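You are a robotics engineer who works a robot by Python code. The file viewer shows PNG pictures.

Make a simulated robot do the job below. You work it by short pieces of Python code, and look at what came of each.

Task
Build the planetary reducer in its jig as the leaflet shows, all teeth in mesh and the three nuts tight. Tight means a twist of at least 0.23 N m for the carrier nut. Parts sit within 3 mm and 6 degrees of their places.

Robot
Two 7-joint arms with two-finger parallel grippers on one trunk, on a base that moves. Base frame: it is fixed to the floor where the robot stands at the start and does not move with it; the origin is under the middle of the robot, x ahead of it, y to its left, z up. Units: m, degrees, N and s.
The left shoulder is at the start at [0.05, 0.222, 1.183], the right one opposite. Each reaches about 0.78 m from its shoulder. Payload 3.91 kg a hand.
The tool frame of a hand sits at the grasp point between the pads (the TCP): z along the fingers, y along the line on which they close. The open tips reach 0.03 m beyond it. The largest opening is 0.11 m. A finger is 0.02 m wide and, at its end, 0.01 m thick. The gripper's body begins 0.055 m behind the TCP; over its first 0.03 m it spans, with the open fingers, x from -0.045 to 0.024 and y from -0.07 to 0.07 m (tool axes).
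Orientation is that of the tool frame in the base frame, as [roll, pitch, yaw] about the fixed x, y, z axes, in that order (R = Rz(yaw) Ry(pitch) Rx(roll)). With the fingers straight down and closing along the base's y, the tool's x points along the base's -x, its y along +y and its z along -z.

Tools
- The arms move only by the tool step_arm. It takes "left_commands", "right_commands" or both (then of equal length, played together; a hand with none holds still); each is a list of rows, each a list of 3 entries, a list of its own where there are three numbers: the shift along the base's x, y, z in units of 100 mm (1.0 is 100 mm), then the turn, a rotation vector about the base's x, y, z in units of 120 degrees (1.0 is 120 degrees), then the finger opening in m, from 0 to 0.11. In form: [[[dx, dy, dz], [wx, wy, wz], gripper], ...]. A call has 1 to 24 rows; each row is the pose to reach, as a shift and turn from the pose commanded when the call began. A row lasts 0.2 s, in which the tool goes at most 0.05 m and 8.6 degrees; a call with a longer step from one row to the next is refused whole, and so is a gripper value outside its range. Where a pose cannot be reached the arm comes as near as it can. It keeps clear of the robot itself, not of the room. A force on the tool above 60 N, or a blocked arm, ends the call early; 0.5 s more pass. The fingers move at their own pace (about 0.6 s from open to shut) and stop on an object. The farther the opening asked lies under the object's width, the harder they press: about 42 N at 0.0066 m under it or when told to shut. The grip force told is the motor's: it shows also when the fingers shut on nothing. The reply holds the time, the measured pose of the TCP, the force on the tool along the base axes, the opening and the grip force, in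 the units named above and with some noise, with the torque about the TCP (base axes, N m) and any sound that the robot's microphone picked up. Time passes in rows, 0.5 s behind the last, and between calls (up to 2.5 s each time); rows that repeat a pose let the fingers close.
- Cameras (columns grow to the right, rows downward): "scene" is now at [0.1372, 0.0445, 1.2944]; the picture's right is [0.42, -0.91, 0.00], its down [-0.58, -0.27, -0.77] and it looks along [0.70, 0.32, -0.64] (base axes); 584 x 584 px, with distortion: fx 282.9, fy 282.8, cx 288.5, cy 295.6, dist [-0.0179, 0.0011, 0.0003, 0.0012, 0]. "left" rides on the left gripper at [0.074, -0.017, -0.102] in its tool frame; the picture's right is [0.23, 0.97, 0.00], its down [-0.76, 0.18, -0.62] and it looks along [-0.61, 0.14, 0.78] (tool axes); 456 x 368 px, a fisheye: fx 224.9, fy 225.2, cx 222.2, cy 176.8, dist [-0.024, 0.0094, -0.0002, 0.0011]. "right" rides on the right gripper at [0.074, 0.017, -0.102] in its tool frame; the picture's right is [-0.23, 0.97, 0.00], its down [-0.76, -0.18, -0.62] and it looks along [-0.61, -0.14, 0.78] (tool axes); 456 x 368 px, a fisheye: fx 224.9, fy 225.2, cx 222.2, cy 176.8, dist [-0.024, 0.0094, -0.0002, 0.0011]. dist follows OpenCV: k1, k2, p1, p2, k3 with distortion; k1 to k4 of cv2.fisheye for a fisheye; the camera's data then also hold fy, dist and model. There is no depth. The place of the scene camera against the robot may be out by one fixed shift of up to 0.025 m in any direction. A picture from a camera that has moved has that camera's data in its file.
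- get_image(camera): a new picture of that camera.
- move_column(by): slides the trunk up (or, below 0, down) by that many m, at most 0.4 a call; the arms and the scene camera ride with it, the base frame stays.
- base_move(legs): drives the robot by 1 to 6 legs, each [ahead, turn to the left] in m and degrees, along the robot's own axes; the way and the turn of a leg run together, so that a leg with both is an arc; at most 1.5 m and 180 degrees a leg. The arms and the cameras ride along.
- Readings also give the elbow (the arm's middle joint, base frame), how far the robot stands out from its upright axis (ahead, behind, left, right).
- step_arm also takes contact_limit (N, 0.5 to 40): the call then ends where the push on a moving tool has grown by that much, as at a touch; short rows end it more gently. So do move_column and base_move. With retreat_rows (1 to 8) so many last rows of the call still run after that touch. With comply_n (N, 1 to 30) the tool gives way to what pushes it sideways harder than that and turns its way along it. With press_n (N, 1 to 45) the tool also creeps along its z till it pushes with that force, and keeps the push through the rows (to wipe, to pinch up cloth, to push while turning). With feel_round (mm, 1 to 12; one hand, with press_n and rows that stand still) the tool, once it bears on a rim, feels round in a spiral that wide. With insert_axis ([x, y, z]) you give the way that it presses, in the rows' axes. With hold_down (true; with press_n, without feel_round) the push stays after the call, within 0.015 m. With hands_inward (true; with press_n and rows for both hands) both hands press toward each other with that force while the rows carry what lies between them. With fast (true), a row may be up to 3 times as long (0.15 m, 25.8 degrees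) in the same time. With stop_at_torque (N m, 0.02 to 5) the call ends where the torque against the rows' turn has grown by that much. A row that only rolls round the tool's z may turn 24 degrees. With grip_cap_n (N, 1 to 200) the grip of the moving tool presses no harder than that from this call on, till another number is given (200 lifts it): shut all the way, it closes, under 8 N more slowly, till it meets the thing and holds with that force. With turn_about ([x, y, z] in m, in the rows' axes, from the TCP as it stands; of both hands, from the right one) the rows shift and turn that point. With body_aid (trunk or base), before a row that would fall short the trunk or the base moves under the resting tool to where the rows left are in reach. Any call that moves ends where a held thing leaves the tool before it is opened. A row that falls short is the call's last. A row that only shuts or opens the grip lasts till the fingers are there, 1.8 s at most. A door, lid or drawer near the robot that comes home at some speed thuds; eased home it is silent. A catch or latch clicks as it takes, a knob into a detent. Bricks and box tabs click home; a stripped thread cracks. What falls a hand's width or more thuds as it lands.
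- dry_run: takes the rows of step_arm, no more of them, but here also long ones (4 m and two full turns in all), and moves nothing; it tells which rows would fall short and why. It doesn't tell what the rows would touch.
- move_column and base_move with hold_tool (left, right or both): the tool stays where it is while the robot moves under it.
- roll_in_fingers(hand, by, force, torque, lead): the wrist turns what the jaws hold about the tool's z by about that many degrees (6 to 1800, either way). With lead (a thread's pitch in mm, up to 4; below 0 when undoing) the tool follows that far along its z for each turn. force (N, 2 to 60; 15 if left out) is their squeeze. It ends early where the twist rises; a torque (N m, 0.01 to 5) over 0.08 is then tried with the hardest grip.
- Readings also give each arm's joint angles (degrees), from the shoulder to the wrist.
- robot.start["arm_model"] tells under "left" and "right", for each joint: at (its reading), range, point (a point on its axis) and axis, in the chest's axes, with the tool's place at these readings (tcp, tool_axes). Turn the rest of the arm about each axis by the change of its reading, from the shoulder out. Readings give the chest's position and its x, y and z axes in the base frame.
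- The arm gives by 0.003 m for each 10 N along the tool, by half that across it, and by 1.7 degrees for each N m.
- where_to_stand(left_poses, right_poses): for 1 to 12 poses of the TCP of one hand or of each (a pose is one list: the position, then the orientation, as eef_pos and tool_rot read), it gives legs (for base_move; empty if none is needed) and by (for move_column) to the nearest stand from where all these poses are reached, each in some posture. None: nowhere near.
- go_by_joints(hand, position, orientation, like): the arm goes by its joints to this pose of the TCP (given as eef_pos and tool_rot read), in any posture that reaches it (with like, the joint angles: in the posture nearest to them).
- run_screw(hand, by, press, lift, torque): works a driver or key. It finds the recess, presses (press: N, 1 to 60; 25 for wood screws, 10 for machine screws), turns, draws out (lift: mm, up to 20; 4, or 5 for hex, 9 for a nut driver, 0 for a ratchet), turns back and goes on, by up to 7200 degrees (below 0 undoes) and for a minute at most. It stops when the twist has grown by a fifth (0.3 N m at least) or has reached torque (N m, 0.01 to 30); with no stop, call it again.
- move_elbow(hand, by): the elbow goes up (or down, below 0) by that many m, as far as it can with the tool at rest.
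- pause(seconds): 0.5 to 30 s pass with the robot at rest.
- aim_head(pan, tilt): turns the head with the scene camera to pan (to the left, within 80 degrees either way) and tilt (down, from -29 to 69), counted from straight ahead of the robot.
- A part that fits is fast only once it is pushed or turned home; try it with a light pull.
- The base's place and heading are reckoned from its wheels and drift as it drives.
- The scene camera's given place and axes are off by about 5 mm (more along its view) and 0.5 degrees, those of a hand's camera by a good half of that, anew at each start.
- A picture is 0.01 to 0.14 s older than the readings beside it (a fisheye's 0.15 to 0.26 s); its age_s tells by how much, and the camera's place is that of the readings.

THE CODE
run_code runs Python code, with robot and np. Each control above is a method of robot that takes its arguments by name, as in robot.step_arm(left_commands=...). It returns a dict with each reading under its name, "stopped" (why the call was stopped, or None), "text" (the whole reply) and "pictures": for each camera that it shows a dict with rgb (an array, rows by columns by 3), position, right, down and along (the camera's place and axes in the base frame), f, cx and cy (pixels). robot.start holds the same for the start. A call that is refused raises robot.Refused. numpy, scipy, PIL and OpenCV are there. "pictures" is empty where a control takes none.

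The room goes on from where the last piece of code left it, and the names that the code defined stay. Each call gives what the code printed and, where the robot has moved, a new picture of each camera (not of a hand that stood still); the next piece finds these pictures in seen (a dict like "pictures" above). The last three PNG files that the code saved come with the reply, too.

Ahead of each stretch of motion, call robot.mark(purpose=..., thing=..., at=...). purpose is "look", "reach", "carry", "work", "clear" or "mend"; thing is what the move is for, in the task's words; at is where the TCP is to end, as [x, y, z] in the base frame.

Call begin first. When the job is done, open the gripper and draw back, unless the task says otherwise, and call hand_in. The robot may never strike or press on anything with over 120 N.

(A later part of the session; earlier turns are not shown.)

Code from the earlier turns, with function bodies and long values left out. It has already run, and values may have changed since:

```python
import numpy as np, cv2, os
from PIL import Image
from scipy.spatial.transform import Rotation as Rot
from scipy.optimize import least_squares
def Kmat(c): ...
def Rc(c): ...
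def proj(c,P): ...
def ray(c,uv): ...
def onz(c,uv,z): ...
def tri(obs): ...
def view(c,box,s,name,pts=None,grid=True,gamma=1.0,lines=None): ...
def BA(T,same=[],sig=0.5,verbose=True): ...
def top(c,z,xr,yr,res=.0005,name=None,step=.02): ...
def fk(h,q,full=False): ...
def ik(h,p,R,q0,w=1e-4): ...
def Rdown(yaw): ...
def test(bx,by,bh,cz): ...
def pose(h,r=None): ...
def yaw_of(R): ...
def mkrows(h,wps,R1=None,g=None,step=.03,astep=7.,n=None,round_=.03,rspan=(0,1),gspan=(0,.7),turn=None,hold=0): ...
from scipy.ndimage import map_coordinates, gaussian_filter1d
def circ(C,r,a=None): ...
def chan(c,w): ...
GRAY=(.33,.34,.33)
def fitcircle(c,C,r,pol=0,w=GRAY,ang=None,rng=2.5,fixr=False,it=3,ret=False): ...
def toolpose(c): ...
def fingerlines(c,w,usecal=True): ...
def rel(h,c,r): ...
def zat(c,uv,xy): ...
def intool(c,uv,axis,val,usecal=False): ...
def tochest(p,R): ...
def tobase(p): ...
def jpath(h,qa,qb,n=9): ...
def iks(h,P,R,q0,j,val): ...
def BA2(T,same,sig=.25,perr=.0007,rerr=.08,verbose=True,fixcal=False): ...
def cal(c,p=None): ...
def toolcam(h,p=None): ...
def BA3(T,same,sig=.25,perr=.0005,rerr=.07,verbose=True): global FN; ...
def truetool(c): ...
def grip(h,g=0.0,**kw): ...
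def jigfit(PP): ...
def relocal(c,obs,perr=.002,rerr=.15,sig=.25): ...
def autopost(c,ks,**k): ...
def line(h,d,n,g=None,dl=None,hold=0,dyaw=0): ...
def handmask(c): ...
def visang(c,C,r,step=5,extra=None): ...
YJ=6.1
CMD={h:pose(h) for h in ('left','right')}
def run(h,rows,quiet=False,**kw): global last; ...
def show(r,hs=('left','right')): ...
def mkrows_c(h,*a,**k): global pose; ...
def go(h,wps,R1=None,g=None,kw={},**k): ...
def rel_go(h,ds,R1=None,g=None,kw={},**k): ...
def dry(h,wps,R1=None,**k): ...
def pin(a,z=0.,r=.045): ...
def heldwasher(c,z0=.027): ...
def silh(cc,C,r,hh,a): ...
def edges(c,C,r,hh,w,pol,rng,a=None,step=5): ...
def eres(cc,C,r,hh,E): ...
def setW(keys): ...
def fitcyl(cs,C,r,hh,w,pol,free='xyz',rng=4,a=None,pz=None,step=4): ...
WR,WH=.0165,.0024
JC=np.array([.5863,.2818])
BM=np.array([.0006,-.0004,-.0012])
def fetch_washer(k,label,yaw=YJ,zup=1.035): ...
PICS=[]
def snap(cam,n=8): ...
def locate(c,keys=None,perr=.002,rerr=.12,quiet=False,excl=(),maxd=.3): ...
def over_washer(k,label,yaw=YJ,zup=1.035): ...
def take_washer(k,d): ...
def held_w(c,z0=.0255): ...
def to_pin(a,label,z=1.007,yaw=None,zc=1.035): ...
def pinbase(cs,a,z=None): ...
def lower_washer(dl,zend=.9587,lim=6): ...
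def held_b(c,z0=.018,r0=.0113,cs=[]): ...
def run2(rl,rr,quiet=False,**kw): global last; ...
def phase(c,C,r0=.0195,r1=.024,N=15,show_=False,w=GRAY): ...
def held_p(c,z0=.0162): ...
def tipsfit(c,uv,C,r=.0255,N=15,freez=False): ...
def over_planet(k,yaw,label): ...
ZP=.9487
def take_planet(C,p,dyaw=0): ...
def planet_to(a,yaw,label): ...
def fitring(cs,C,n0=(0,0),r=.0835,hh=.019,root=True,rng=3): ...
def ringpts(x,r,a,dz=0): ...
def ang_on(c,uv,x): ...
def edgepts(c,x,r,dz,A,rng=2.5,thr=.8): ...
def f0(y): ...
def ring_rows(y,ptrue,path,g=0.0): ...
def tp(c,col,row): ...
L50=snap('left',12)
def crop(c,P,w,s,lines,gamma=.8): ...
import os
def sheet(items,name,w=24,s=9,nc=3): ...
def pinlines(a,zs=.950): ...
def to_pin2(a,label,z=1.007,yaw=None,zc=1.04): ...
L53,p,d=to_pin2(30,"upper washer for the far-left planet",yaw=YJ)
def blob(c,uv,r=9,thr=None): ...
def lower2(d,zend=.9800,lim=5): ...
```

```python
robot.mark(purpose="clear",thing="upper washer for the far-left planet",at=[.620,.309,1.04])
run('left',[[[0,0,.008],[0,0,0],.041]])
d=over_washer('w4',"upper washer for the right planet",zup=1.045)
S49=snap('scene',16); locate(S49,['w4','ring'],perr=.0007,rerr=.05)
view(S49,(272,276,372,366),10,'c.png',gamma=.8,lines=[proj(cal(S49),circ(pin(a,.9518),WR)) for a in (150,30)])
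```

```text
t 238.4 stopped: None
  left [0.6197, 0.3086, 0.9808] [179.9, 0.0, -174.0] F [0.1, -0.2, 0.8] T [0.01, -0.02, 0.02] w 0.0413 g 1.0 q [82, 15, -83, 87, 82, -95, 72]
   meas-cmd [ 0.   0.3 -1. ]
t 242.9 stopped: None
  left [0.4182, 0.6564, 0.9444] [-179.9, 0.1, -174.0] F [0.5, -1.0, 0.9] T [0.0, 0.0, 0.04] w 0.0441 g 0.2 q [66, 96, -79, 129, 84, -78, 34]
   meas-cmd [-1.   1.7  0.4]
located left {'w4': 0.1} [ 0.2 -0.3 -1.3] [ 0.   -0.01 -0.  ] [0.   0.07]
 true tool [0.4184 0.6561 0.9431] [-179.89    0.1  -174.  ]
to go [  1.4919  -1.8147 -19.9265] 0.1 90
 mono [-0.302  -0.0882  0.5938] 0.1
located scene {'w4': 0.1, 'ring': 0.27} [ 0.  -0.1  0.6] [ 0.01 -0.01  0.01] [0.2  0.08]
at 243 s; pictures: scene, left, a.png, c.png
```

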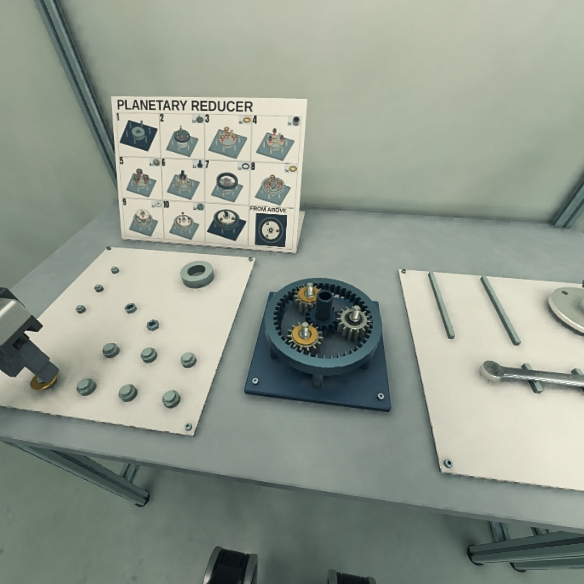

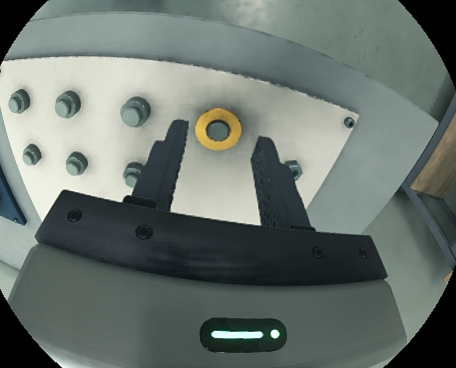

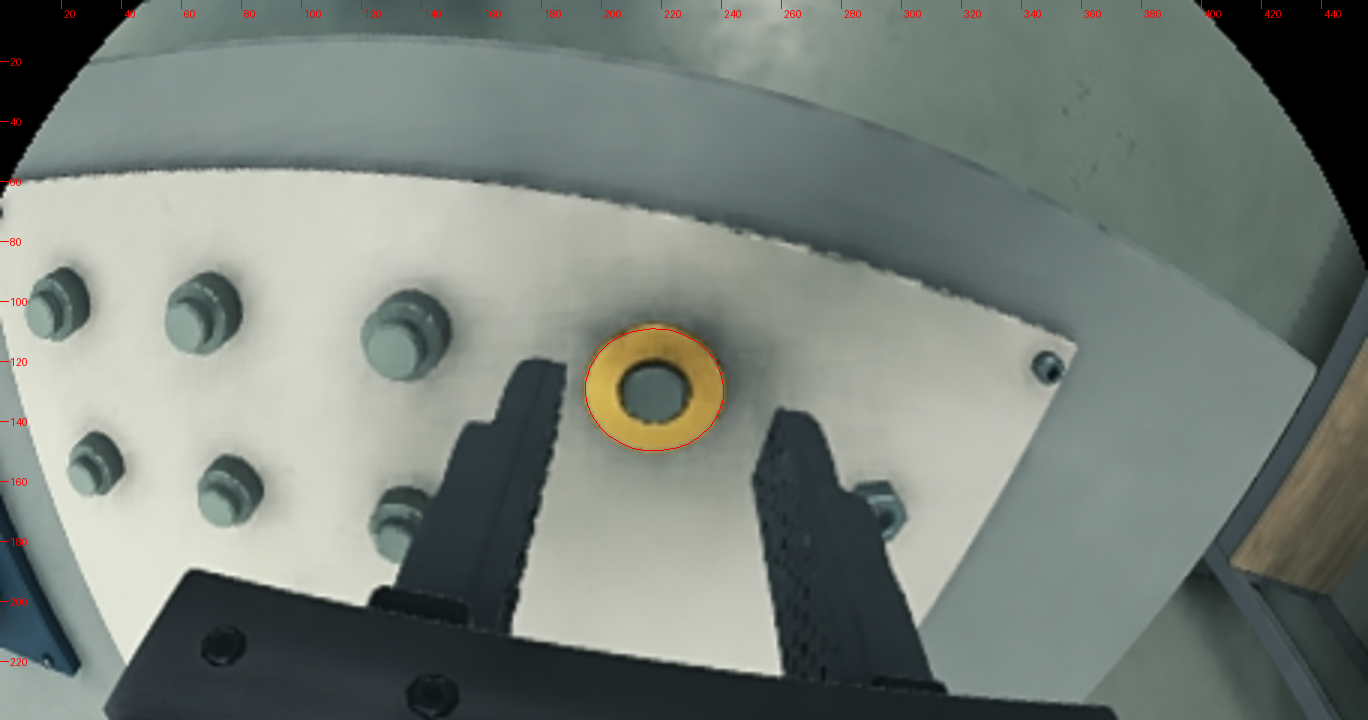

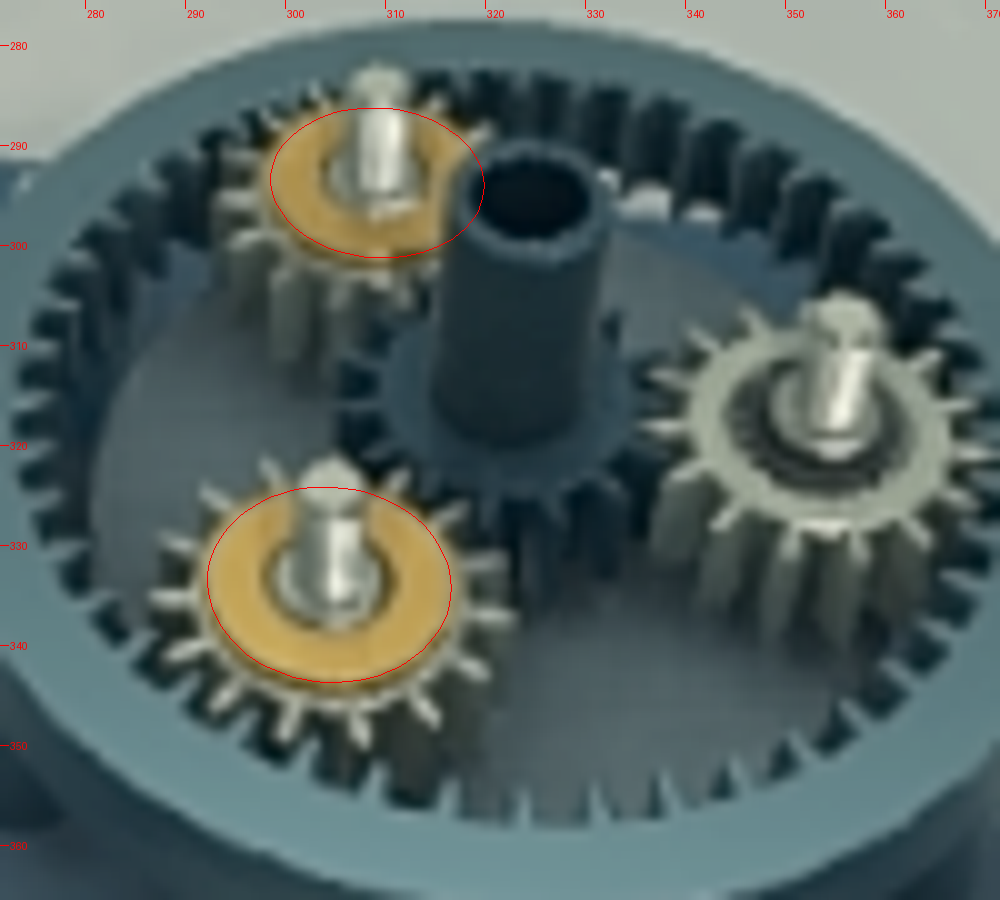

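```python
take_washer('w4',d*[.9,.8,1]+[0,0,.0002])
p0=CMD['left'][0]; t=pin(270,1.007)
print(dry('left',[[p0[0],p0[1],1.035],[t[0],t[1],1.048],t],Rdown(-44),step=.034,round_=.025,rspan=(.15,.9)))
L55,p,d=to_pin2(270,"upper washer for the right planet",yaw=-44,zc=1.048)
```

```text
t 244.6 stopped: None
  left [0.4204, 0.6534, 0.9252] [-179.9, 0.1, -174.0] F [-0.4, 0.5, 0.7] T [0.05, -0.02, 0.01] w 0.0334 g 20.5 q [64, 95, -80, 128, 81, -76, 35]
   meas-cmd [-0.2  0.2  0.9]
every row is in reach
t 249.3 stopped: None
  left [0.5915, 0.2393, 1.0086] [179.9, 0.0, 135.8] F [-0.9, 0.0, -0.2] T [0.03, -0.03, -0.04] w 0.033 g 20.0 q [87, 5, -84, 85, 86, -96, 31]
   meas-cmd [ 1.1  0.8 -0.3]
located left {'ring': 0.13} [-0.9 -2.3 -1.3] [-0.   -0.03 -0.02] [0.02 0.  ]
 true tool [0.5905 0.2369 1.0074] [179.94   0.01 135.79]
 washer top [0.5908 0.2372 0.9803] in tool [-0.04  0.36 27.06] 0.1 58
off [ 0.2411 -0.1134  0.    ]
at 249 s; pictures: scene, left, a.png
```

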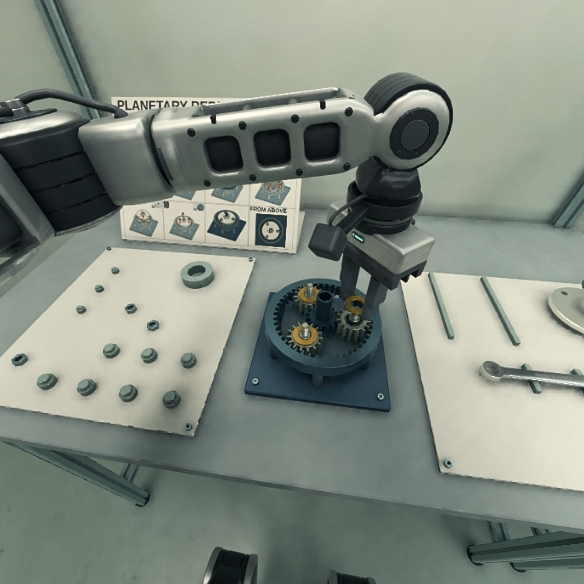

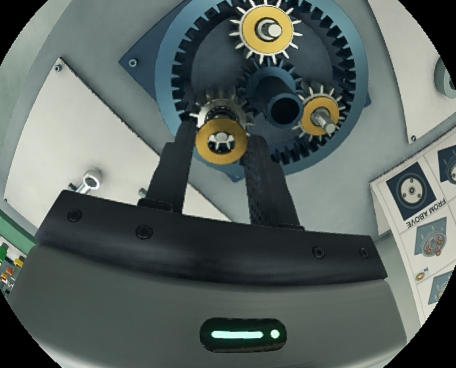

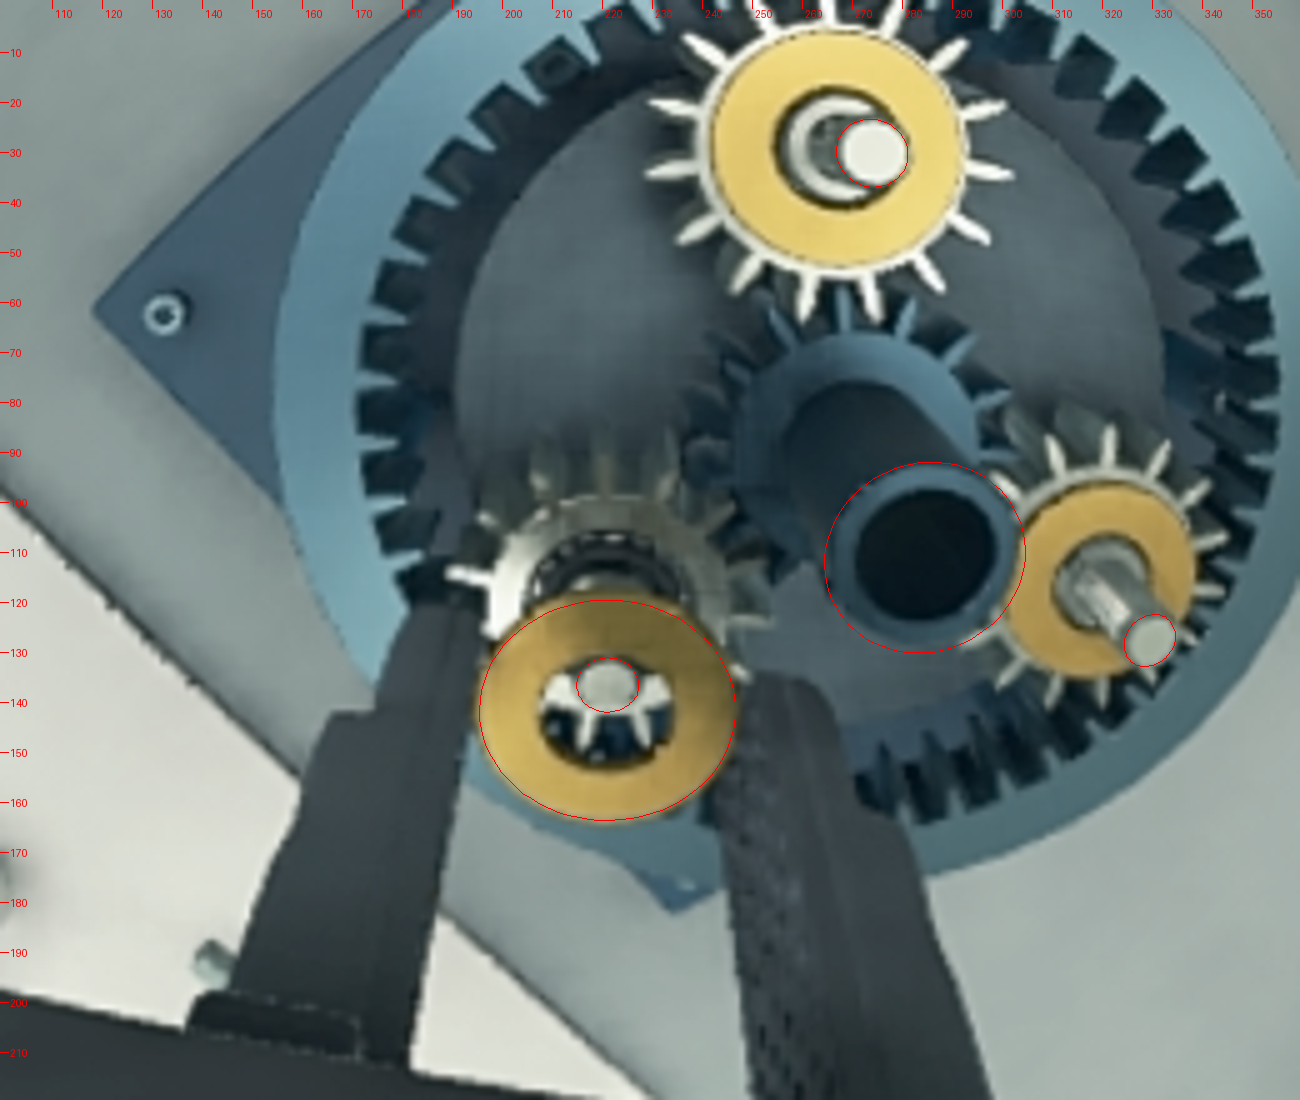

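```python
L56,wc=lower2([.0002,-.0001],.9808)
ims=[]
for c in (L50,PICS[-1] if False else S49):
    ims.append(top(c,.8914,(.40,.64),(.52,.78),.0004,name='t.png')); ims[-1]=np.array(Image.open('t.png').convert('RGB'))
Image.fromarray(np.hstack(ims)).save('a.png'); os.remove('t.png')
print([ (i,np.round(c['position'],3).tolist()) for i,c in enumerate(PICS) if c['name']=='left' and c['position'][1]>.42])
```

```text
t 251.1 stopped: None
  left [0.5908, 0.2386, 0.9828] [180.0, 0.3, 136.1] F [0.7, -0.9, 3.4] T [-0.08, -0.06, -0.03] w 0.033 g 19.9 q [84, 5, -86, 85, 84, -92, 30]
   meas-cmd [0.2 0.2 1.7]
 washer top [0.5905 0.2391 0.9572] in tool [ 0.73  0.16 25.59] 0.12 53
[(1, [0.424, 0.509, 1.047]), (5, [0.362, 0.502, 1.047]), (10, [0.616, 0.722, 1.054]), (12, [0.616, 0.722, 1.054]), (13, [0.616, 0.722, 1.054]), (15, [0.549, 0.725, 1.049]), (16, [0.549, 0.727, 1.023]), (21, [0.501, 0.475, 1.058]), (31, [0.502, 0.48, 1.023]), (36, [0.604, 0.65, 1.049]), (41, [0.439, 0.697, 1.049]), (62, [0.417, 0.574, 1.046]), (73, [0.416, 0.573, 1.047]), (77, [0.354, 0.566, 1.047]), (81, [0.347, 0.633, 1.046])]
at 251 s; pictures: scene, left, b.png, a.png
```

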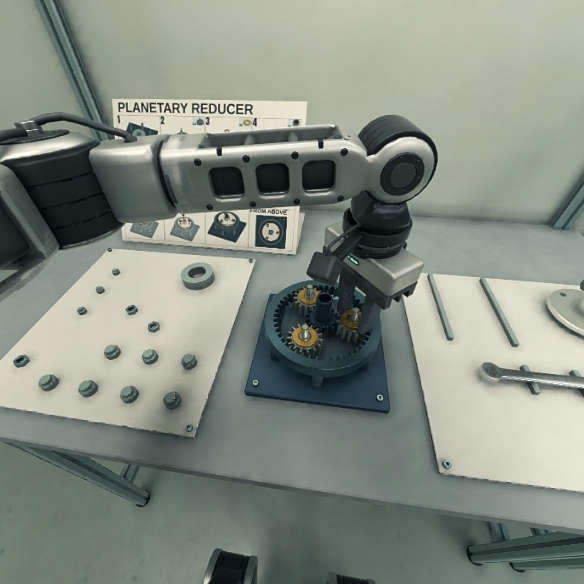

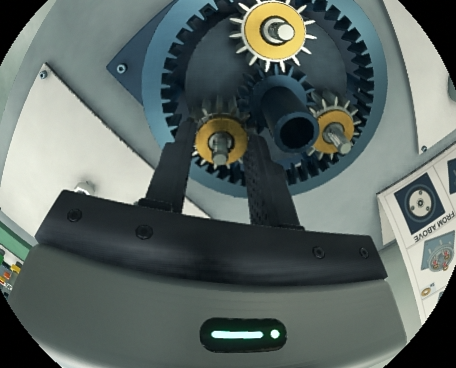

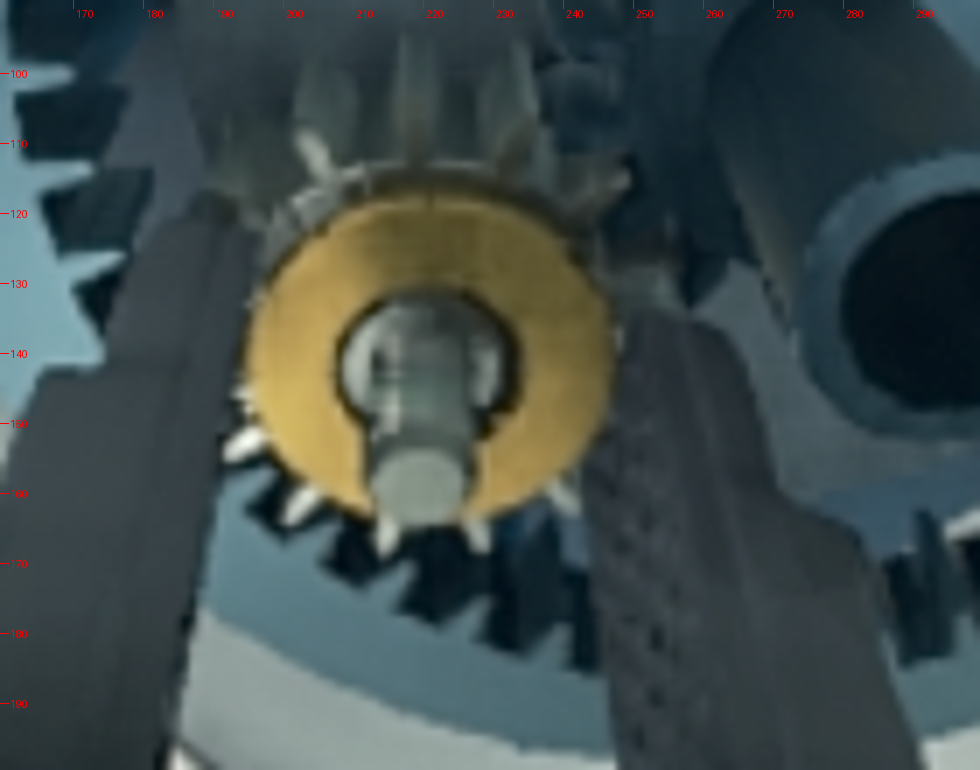

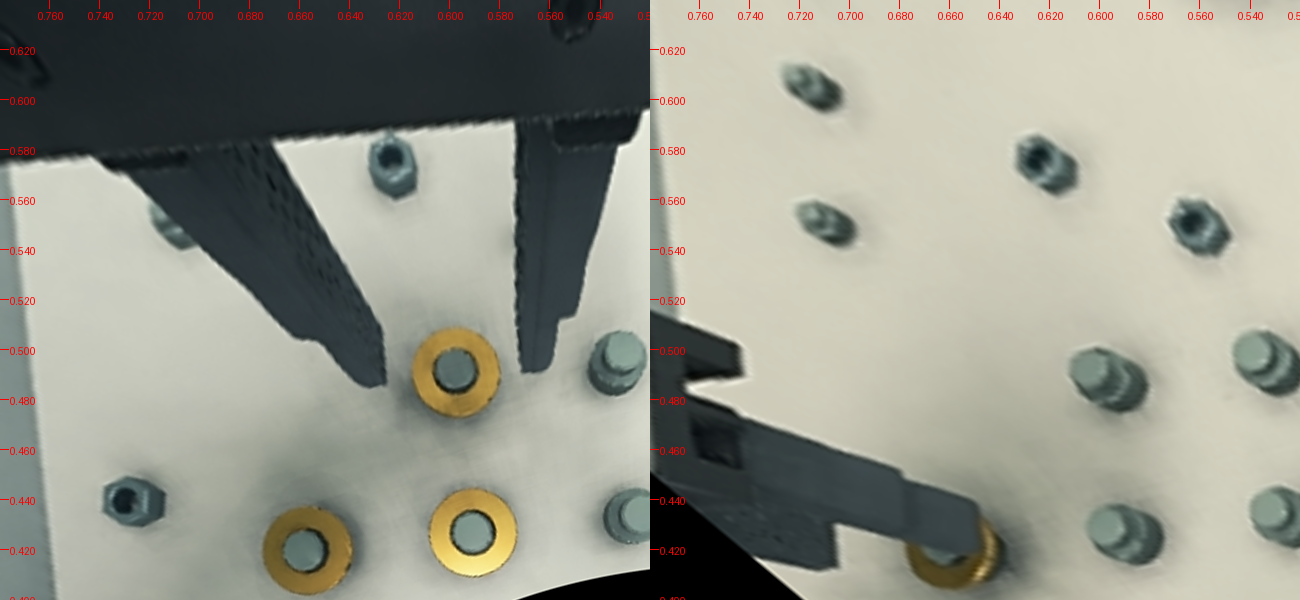

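```python
NUT={'N1':np.array([.551,.564,.8914]),'N2':np.array([.5754,.6235,.8914]),'N3':np.array([.439,.730,.8914])}
rowsI=[]
for k,P in NUT.items():
    cand=[]
    for i,c in enumerate(PICS):
        if c['name']!='left' or 'err' not in c: continue
        u=proj(cal(c),[P])[0]; v=P-c['position']
        if 'mask' not in c: c['mask']=handmask(c)
        if 12<u[0]<444 and 12<u[1]<356 and c['mask'][int(u[1]),int(u[0])]==0 and v@cal(c)['along']>0: cand.append((np.linalg.norm(v),i))
    cand=sorted(cand)[:4]; print(k,[(round(a,3),i) for a,i in cand])
    rowsI.append(np.hstack([top(PICS[i],P[2],(P[0]-.016,P[0]+.016),(P[1]-.016,P[1]+.016),.0001)[:318,:318] for a,i in cand]))
Image.fromarray(np.vstack(rowsI)).save('a.png')
```

```text
N1 [(np.float64(0.164), 31), (np.float64(0.196), 21), (np.float64(0.208), 1), (np.float64(0.235), 41)]
N2 [(np.float64(0.208), 31), (np.float64(0.235), 21), (np.float64(0.38), 40), (np.float64(0.383), 19)]
N3 [(np.float64(0.161), 41), (np.float64(0.222), 73), (np.float64(0.242), 77), (np.float64(0.271), 1)]
at 251 s; pictures: a.png
```

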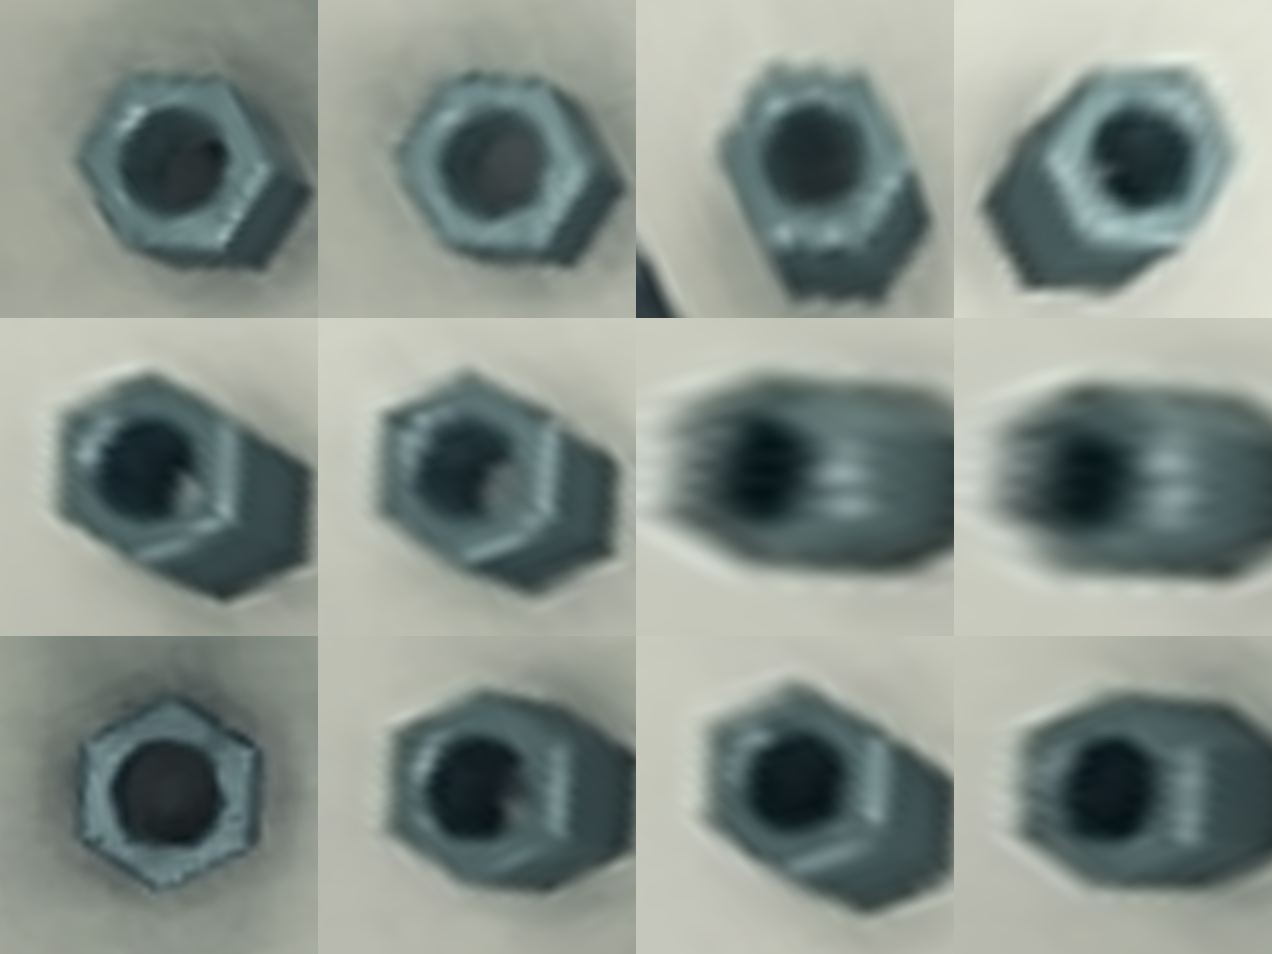

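```python
def tq(i,P,col,row): return (cal(PICS[i]),proj(cal(PICS[i]),[[P[0]+.016-row*.0001,P[1]+.016-col*.0001,P[2]]])[0])
N1,_=tri([tq(31,NUT['N1'],172,162),tq(21,NUT['N1'],176,162),tq(1,NUT['N1'],177,155),tq(41,NUT['N1'],187,156)])
N3,_=tri([tq(41,NUT['N3'],167,155),tq(73,NUT['N3'],157,152),tq(77,NUT['N3'],161,145),tq(1,NUT['N3'],154,153)])
N2=onz(*[tq(31,NUT['N2'],143,150)[0],[tq(31,NUT['N2'],143,150)[1]]],(N1[2]+N3[2])/2)[0]
print(N1,N2,N3)
robot.mark(purpose="clear",thing="upper washer for the right planet",at=[.591,.239,1.045])
run('left',[[[0,0,.008],[0,0,0],.041]])
p0=CMD['left'][0]
robot.mark(purpose="reach",thing="first carrier nut",at=[N1[0],N1[1],.917])
go('left',[[p0[0],p0[1],1.055],[N1[0],N1[1],1.03],[N1[0]-BM[0],N1[1]-BM[1],.942]],Rdown(-33),g=.032,gspan=(.35,1),step=.034,round_=.025,rspan=(.2,.9),hold=1)
S50=snap('scene',16); locate(S50,['ring'],perr=.0007,rerr=.05)
view(S50,(272,276,372,366),10,'c.png',gamma=.8,lines=[proj(cal(S50),circ(pin(a,.9518),WR)) for a in (150,30,270)])
L57=snap('left',12); L57['err']=np.zeros(6)
view(L57,(150,70,290,190),7,'a.png',lines=[proj(cal(L57),circ(N1,.0052))])
```

```text
[0.5506 0.5621 0.8923] [0.5758 0.624  0.8924] [0.4397 0.7289 0.8926]
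t 251.7 stopped: None
  left [0.5904, 0.2388, 0.9817] [-179.9, 0.3, 136.1] F [-0.6, -0.1, 0.6] T [0.02, 0.0, 0.02] w 0.0413 g 0.2 q [84, 5, -86, 85, 84, -92, 30]
   meas-cmd [-0.2  0.4 -0.2]
t 255.6 stopped: None
  left [0.5499, 0.5631, 0.9423] [-179.9, -0.2, 147.0] F [0.0, -0.3, 0.1] T [0.0, -0.01, 0.0] w 0.0319 g 0.0 q [76, 62, -83, 111, 82, -87, 10]
   meas-cmd [-0.1  0.6  0.3]
located scene {'ring': 0.21} [ 0.4 -0.2 -0.1] [ 0.01  0.01 -0.  ] [0.16 0.  ]
at 256 s; pictures: scene, left, c.png, a.png
```

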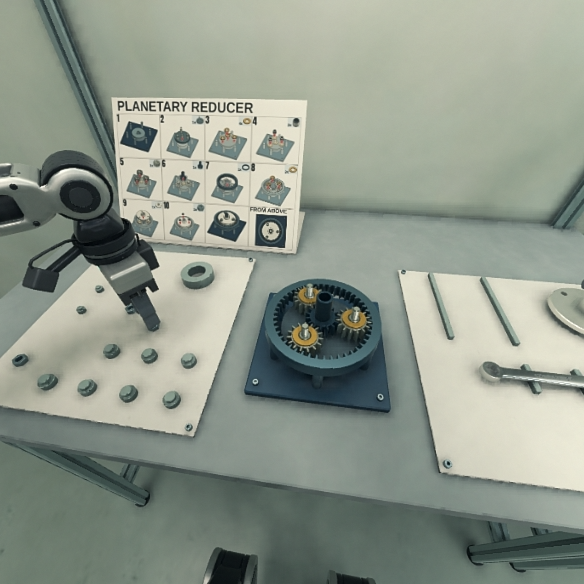

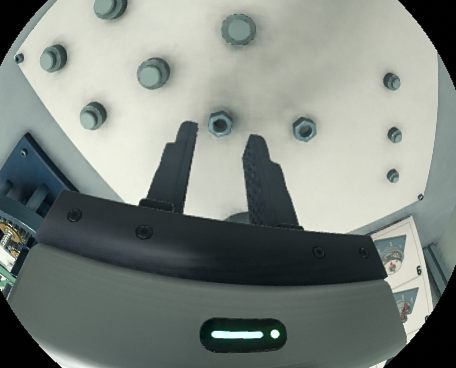

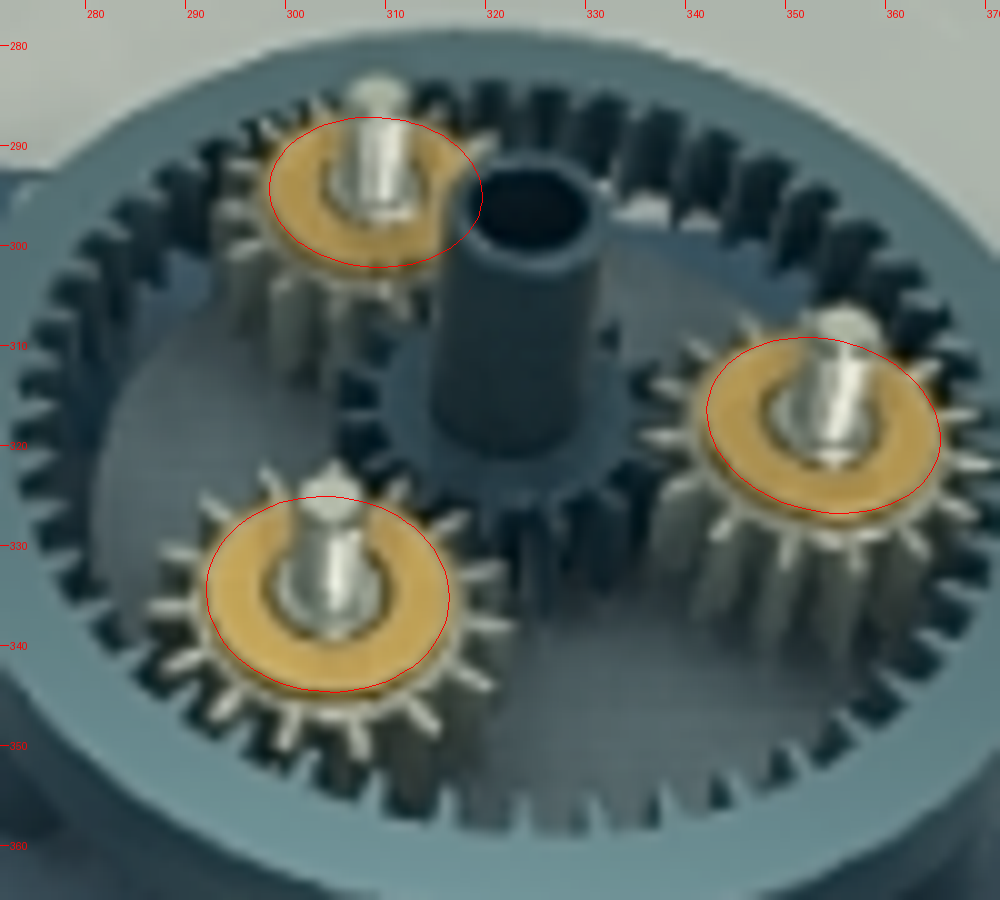

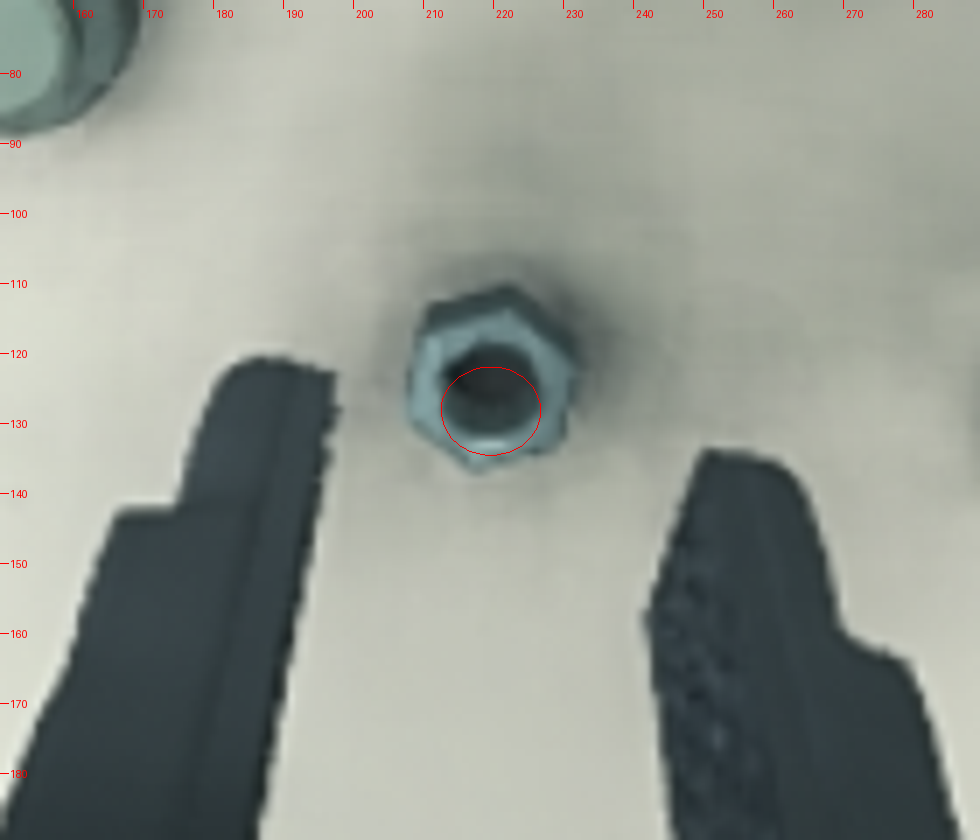

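```python
R48=snap('right',16); R48['err']=np.zeros(6)
pr,Rr=truetool(R48); print(pr,Rot.from_matrix(Rr).as_euler('xyz',degrees=True),CMD['right'][0])
def fitcover(c,x0,holes,verbose=True,arcs=None,tilt=False):
    """x: centre of plate top (3), angle of hole 0, slopes(2), R, hole r"""
    cc=cal(c); x=np.array(x0,float)
    def P(x,r,a,off=(0,0),dz=0):
        Rr=Rot.from_rotvec([x[5],-x[4],0]).as_matrix()
        return x[:3]+np.c_[off[0]+r*np.cos(np.radians(a)),off[1]+r*np.sin(np.radians(a)),0*a+dz]@Rr.T
    hoff=lambda x,k:(.045*np.cos(np.radians(x[3]+k)),.045*np.sin(np.radians(x[3]+k)))
    if 'mask' not in c: c['mask']=handmask(c)
    g=chan(c,GRAY)
    for rng in (5,3,1.5,1.2):
        Es=[]
        for key,a in [('R',np.arange(0,360,3.) if arcs is None else arcs)]+[(k,np.arange(0,360,15.)) for k in holes]:
            f=(lambda x,a,key=key:P(x,x[6],a)) if key=='R' else (lambda x,a,key=key:P(x,x[7],a,hoff(x,key)))
            u=proj(cc,f(x,a)); t=proj(cc,f(x,a+.2))-u; t/=np.linalg.norm(t,axis=1)[:,None]; n=np.c_[t[:,1],-t[:,0]]
            s=np.arange(-rng-1,rng+1.01,.1); X=u[:,None,:]+s[None,:,None]*n[:,None,:]
            gg=np.abs(gaussian_filter1d(map_coordinates(g,[X[...,1],X[...,0]],order=3,mode='nearest'),4,axis=1,order=1)); gg[:,:10]=0;gg[:,-10:]=0
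            j=gg.argmax(1); ok=(j>10)&(j<len(s)-11)&(gg.max(1)>.6)&(map_coordinates(c['mask'],[u[:,1],u[:,0]],order=0,cval=1)==0)
            Es.append((f,a[ok],(u+s[j][:,None]*n)[ok],n[ok]))
        F=lambda y:np.r_[np.concatenate([((proj(cc,f(y,a))-E)*n).sum(1) for f,a,E,n in Es]),(y[4:6]-np.array(x0[4:6]))/(.03 if tilt else .002)]
        s_=least_squares(F,x,x_scale=[.001]*3+[1,.01,.01,.001,.001],loss='cauchy',f_scale=.3); x=s_.x
    if verbose: print(' cover',x[:3],'ang',round(x[3],2),'slopes',np.round(np.degrees(x[4:6]),2),'R',np.round(x[6:]*1000,2),round(float(np.median(np.abs(s_.fun))),2),[len(e[1]) for e in Es])
    A_=np.arange(0,361,5.)
    return x,[proj(cc,P(x,x[6],A_))]+[proj(cc,P(x,x[7],A_,hoff(x,k))) for k in(0,120,240)],P
cc=cal(R48); H=onz(cc,[(213,64),(189.3,148.7)],.9055); print(H,np.linalg.norm(H[0]-H[1]))
m=H.mean(0); t=(H[1]-H[0]); t/=np.linalg.norm(t); C0=m+.0225*np.array([-t[1],t[0],0]); print(C0,np.degrees(np.arctan2(*(H[0]-C0)[[1,0]])))
xc,Ls,PC=fitcover(R48,np.r_[C0,np.degrees(np.arctan2(*(H[0]-C0)[[1,0]])),0,0,.060,.0053],[0,120])
A_=np.arange(0,361,5.)
view(R48,(150,35,305,185),7,'a.png',gamma=1.3,lines=Ls+[proj(cc,PC(xc,r,A_,dz=.012)) for r in(.013,.019)]+[proj(cc,PC(xc,.019,A_))])
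```

```text
[ 0.744  -0.1598  0.974 ] [179.8   0.2 155.9] [ 0.7455 -0.16    0.975 ]
[[ 0.7041 -0.1392  0.9055]
 [ 0.7496 -0.2022  0.9055]] 0.07766045050305556
[ 0.7451 -0.1575  0.9055] 155.92749084519252
 cover [ 0.7458 -0.1578  0.9042] ang 155.99 slopes [0. 0.] R [57.01  5.09] 0.1 [78, 24, 16]
at 256 s; pictures: a.png
```

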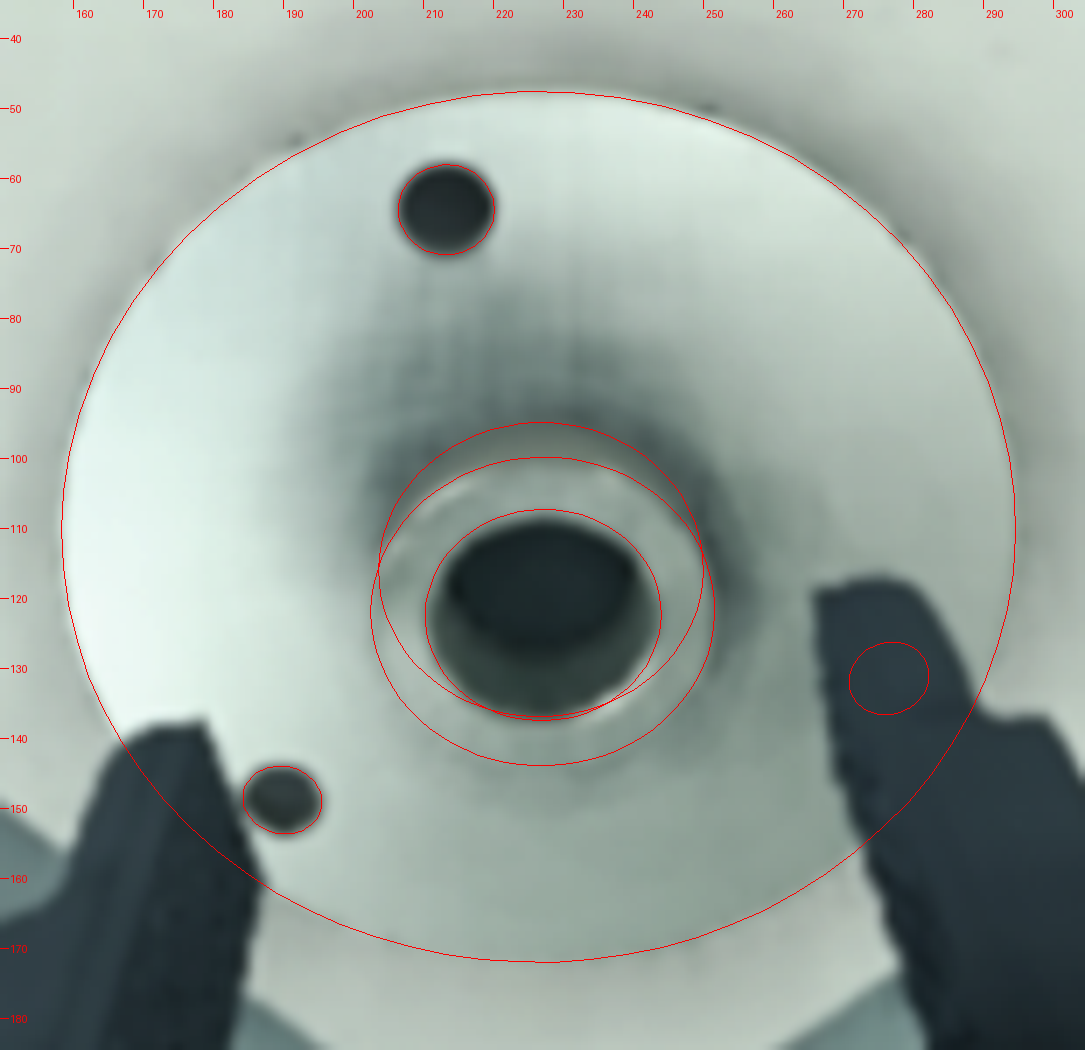

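```python
d=xc[:3]+[0,0,.0314]-pr; print(d)
robot.mark(purpose="reach",thing="cover plate",at=list(np.round(xc[:3]+[0,0,.0314],4)))
run('right',line('right',[0,0,d[2]],5,dl=[d[0],d[1],0],hold=1),contact_limit=8)
R49=snap('right',10); R49['err']=np.zeros(6); pr,Rr=truetool(R49)
xc2,Ls,PC=fitcover(R49,xc,[0]); print('in tool',Rr.T@(xc2[:3]-pr)*1000)
view(R49,(120,20,340,220),5,'a.png',gamma=1.3,lines=Ls)
```

```text
[ 0.0018  0.002  -0.0384]
t 257.6 stopped: None
  right [0.746, -0.1579, 0.9354] [179.8, 0.2, 155.9] F [-0.2, -0.2, -0.2] T [0.02, 0.0, 0.01] w 0.0564 g 0.0 q [82, 52, -88, 52, -91, 83, -150]
   meas-cmd [-1.3  0.1 -1.2]
 cover [ 0.7464 -0.1577  0.9034] ang 156.18 slopes [-0.4 -0. ] R [56.97  5.19] 0.11 [80, 24]
in tool [-0.1868  0.2302 32.027 ]
at 258 s; pictures: scene, right, a.png
```

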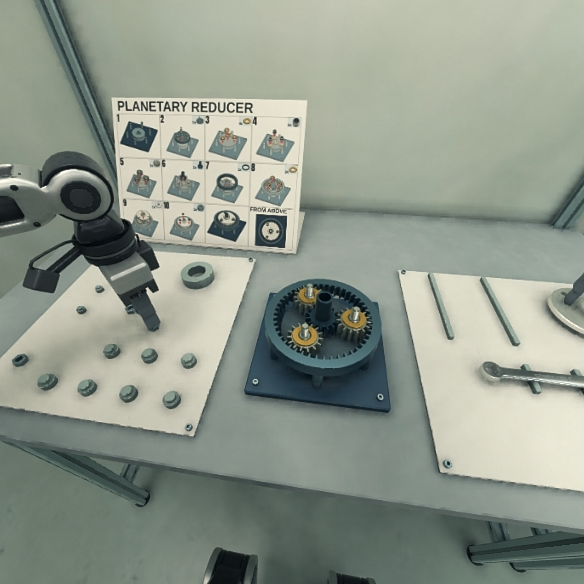

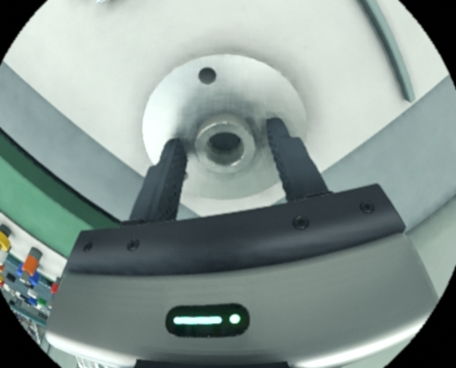

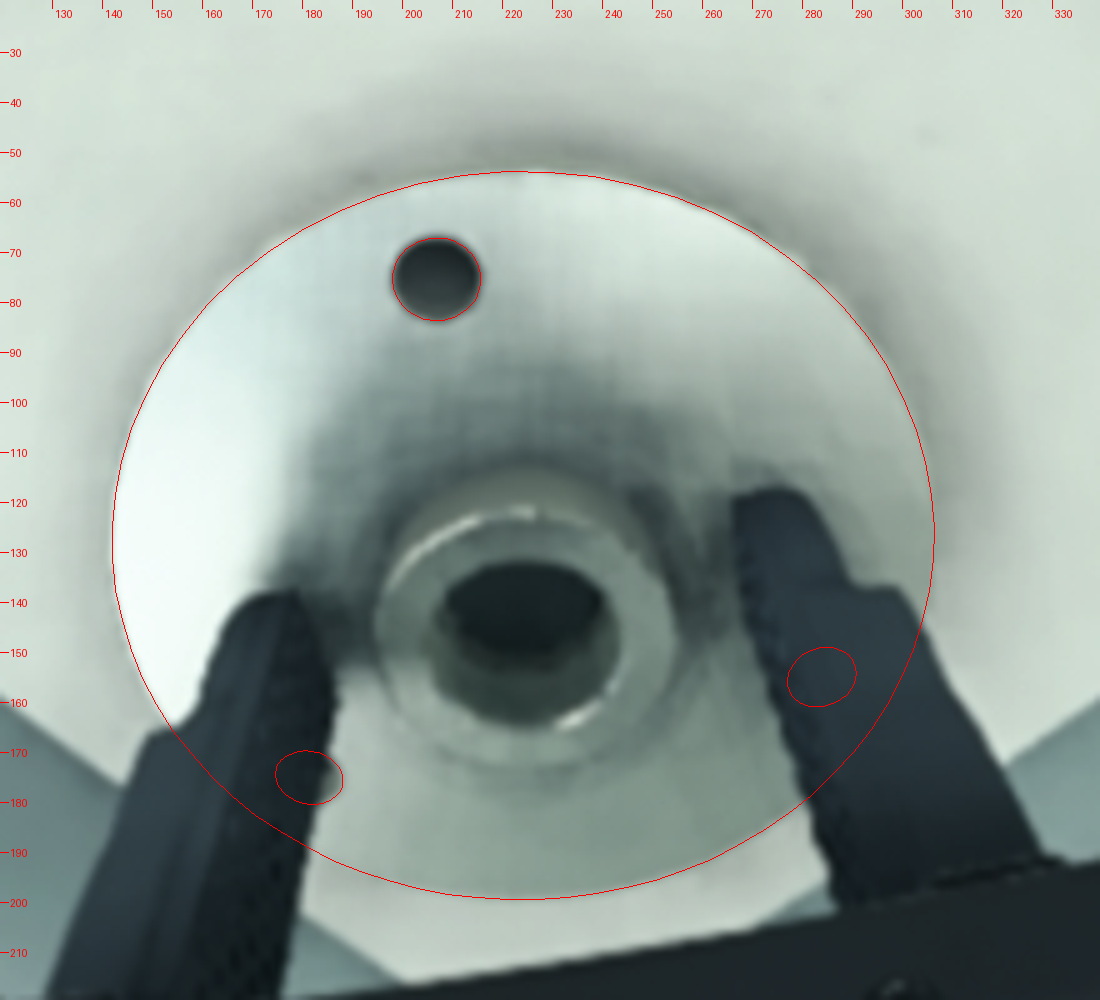

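```python
r=grip('right',0.0); assert .033<r['right_width']<.040
p0=CMD['right'][0]
robot.mark(purpose="carry",thing="cover plate",at=[JC[0],JC[1],.991])
go('right',[[p0[0],p0[1],1.075],[JC[0]+.0003,JC[1]+.001,1.08],[JC[0]+.0003,JC[1]+.001,1.048]],Rdown(-24),step=.036,round_=.025,hold=1)
R50=snap('right',16); S51=snap('scene',16)
locate(S51,['ring'],perr=.0007,rerr=.05)
view(S51,(252,236,392,386),7,'b.png',gamma=.8); view(R50,(60,0,400,240),4,'a.png',gamma=.8)
```

```text
t 258.6 stopped: None
  right [0.7459, -0.158, 0.9354] [179.9, 0.2, 155.9] F [-0.4, -0.2, 0.4] T [0.01, 0.01, -0.01] w 0.0373 g 42.3 q [82, 52, -88, 52, -91, 83, -150]
   meas-cmd [-1.4 -0.  -1.2]
t 263.4 stopped: None
  right [0.5851, 0.2831, 1.0441] [179.9, 0.1, 155.9] F [0.4, 0.2, -2.4] T [-0.03, 0.0, 0.01] w 0.0373 g 42.3 q [95, 16, -86, 95, -85, 94, -72]
   meas-cmd [-1.5  0.3 -3.9]
located scene {'ring': 0.32} [ 0.4 -0.1 -0.1] [ 0.01  0.01 -0.  ] [0.18 0.  ]
at 263 s; pictures: scene, right, b.png, a.png
```

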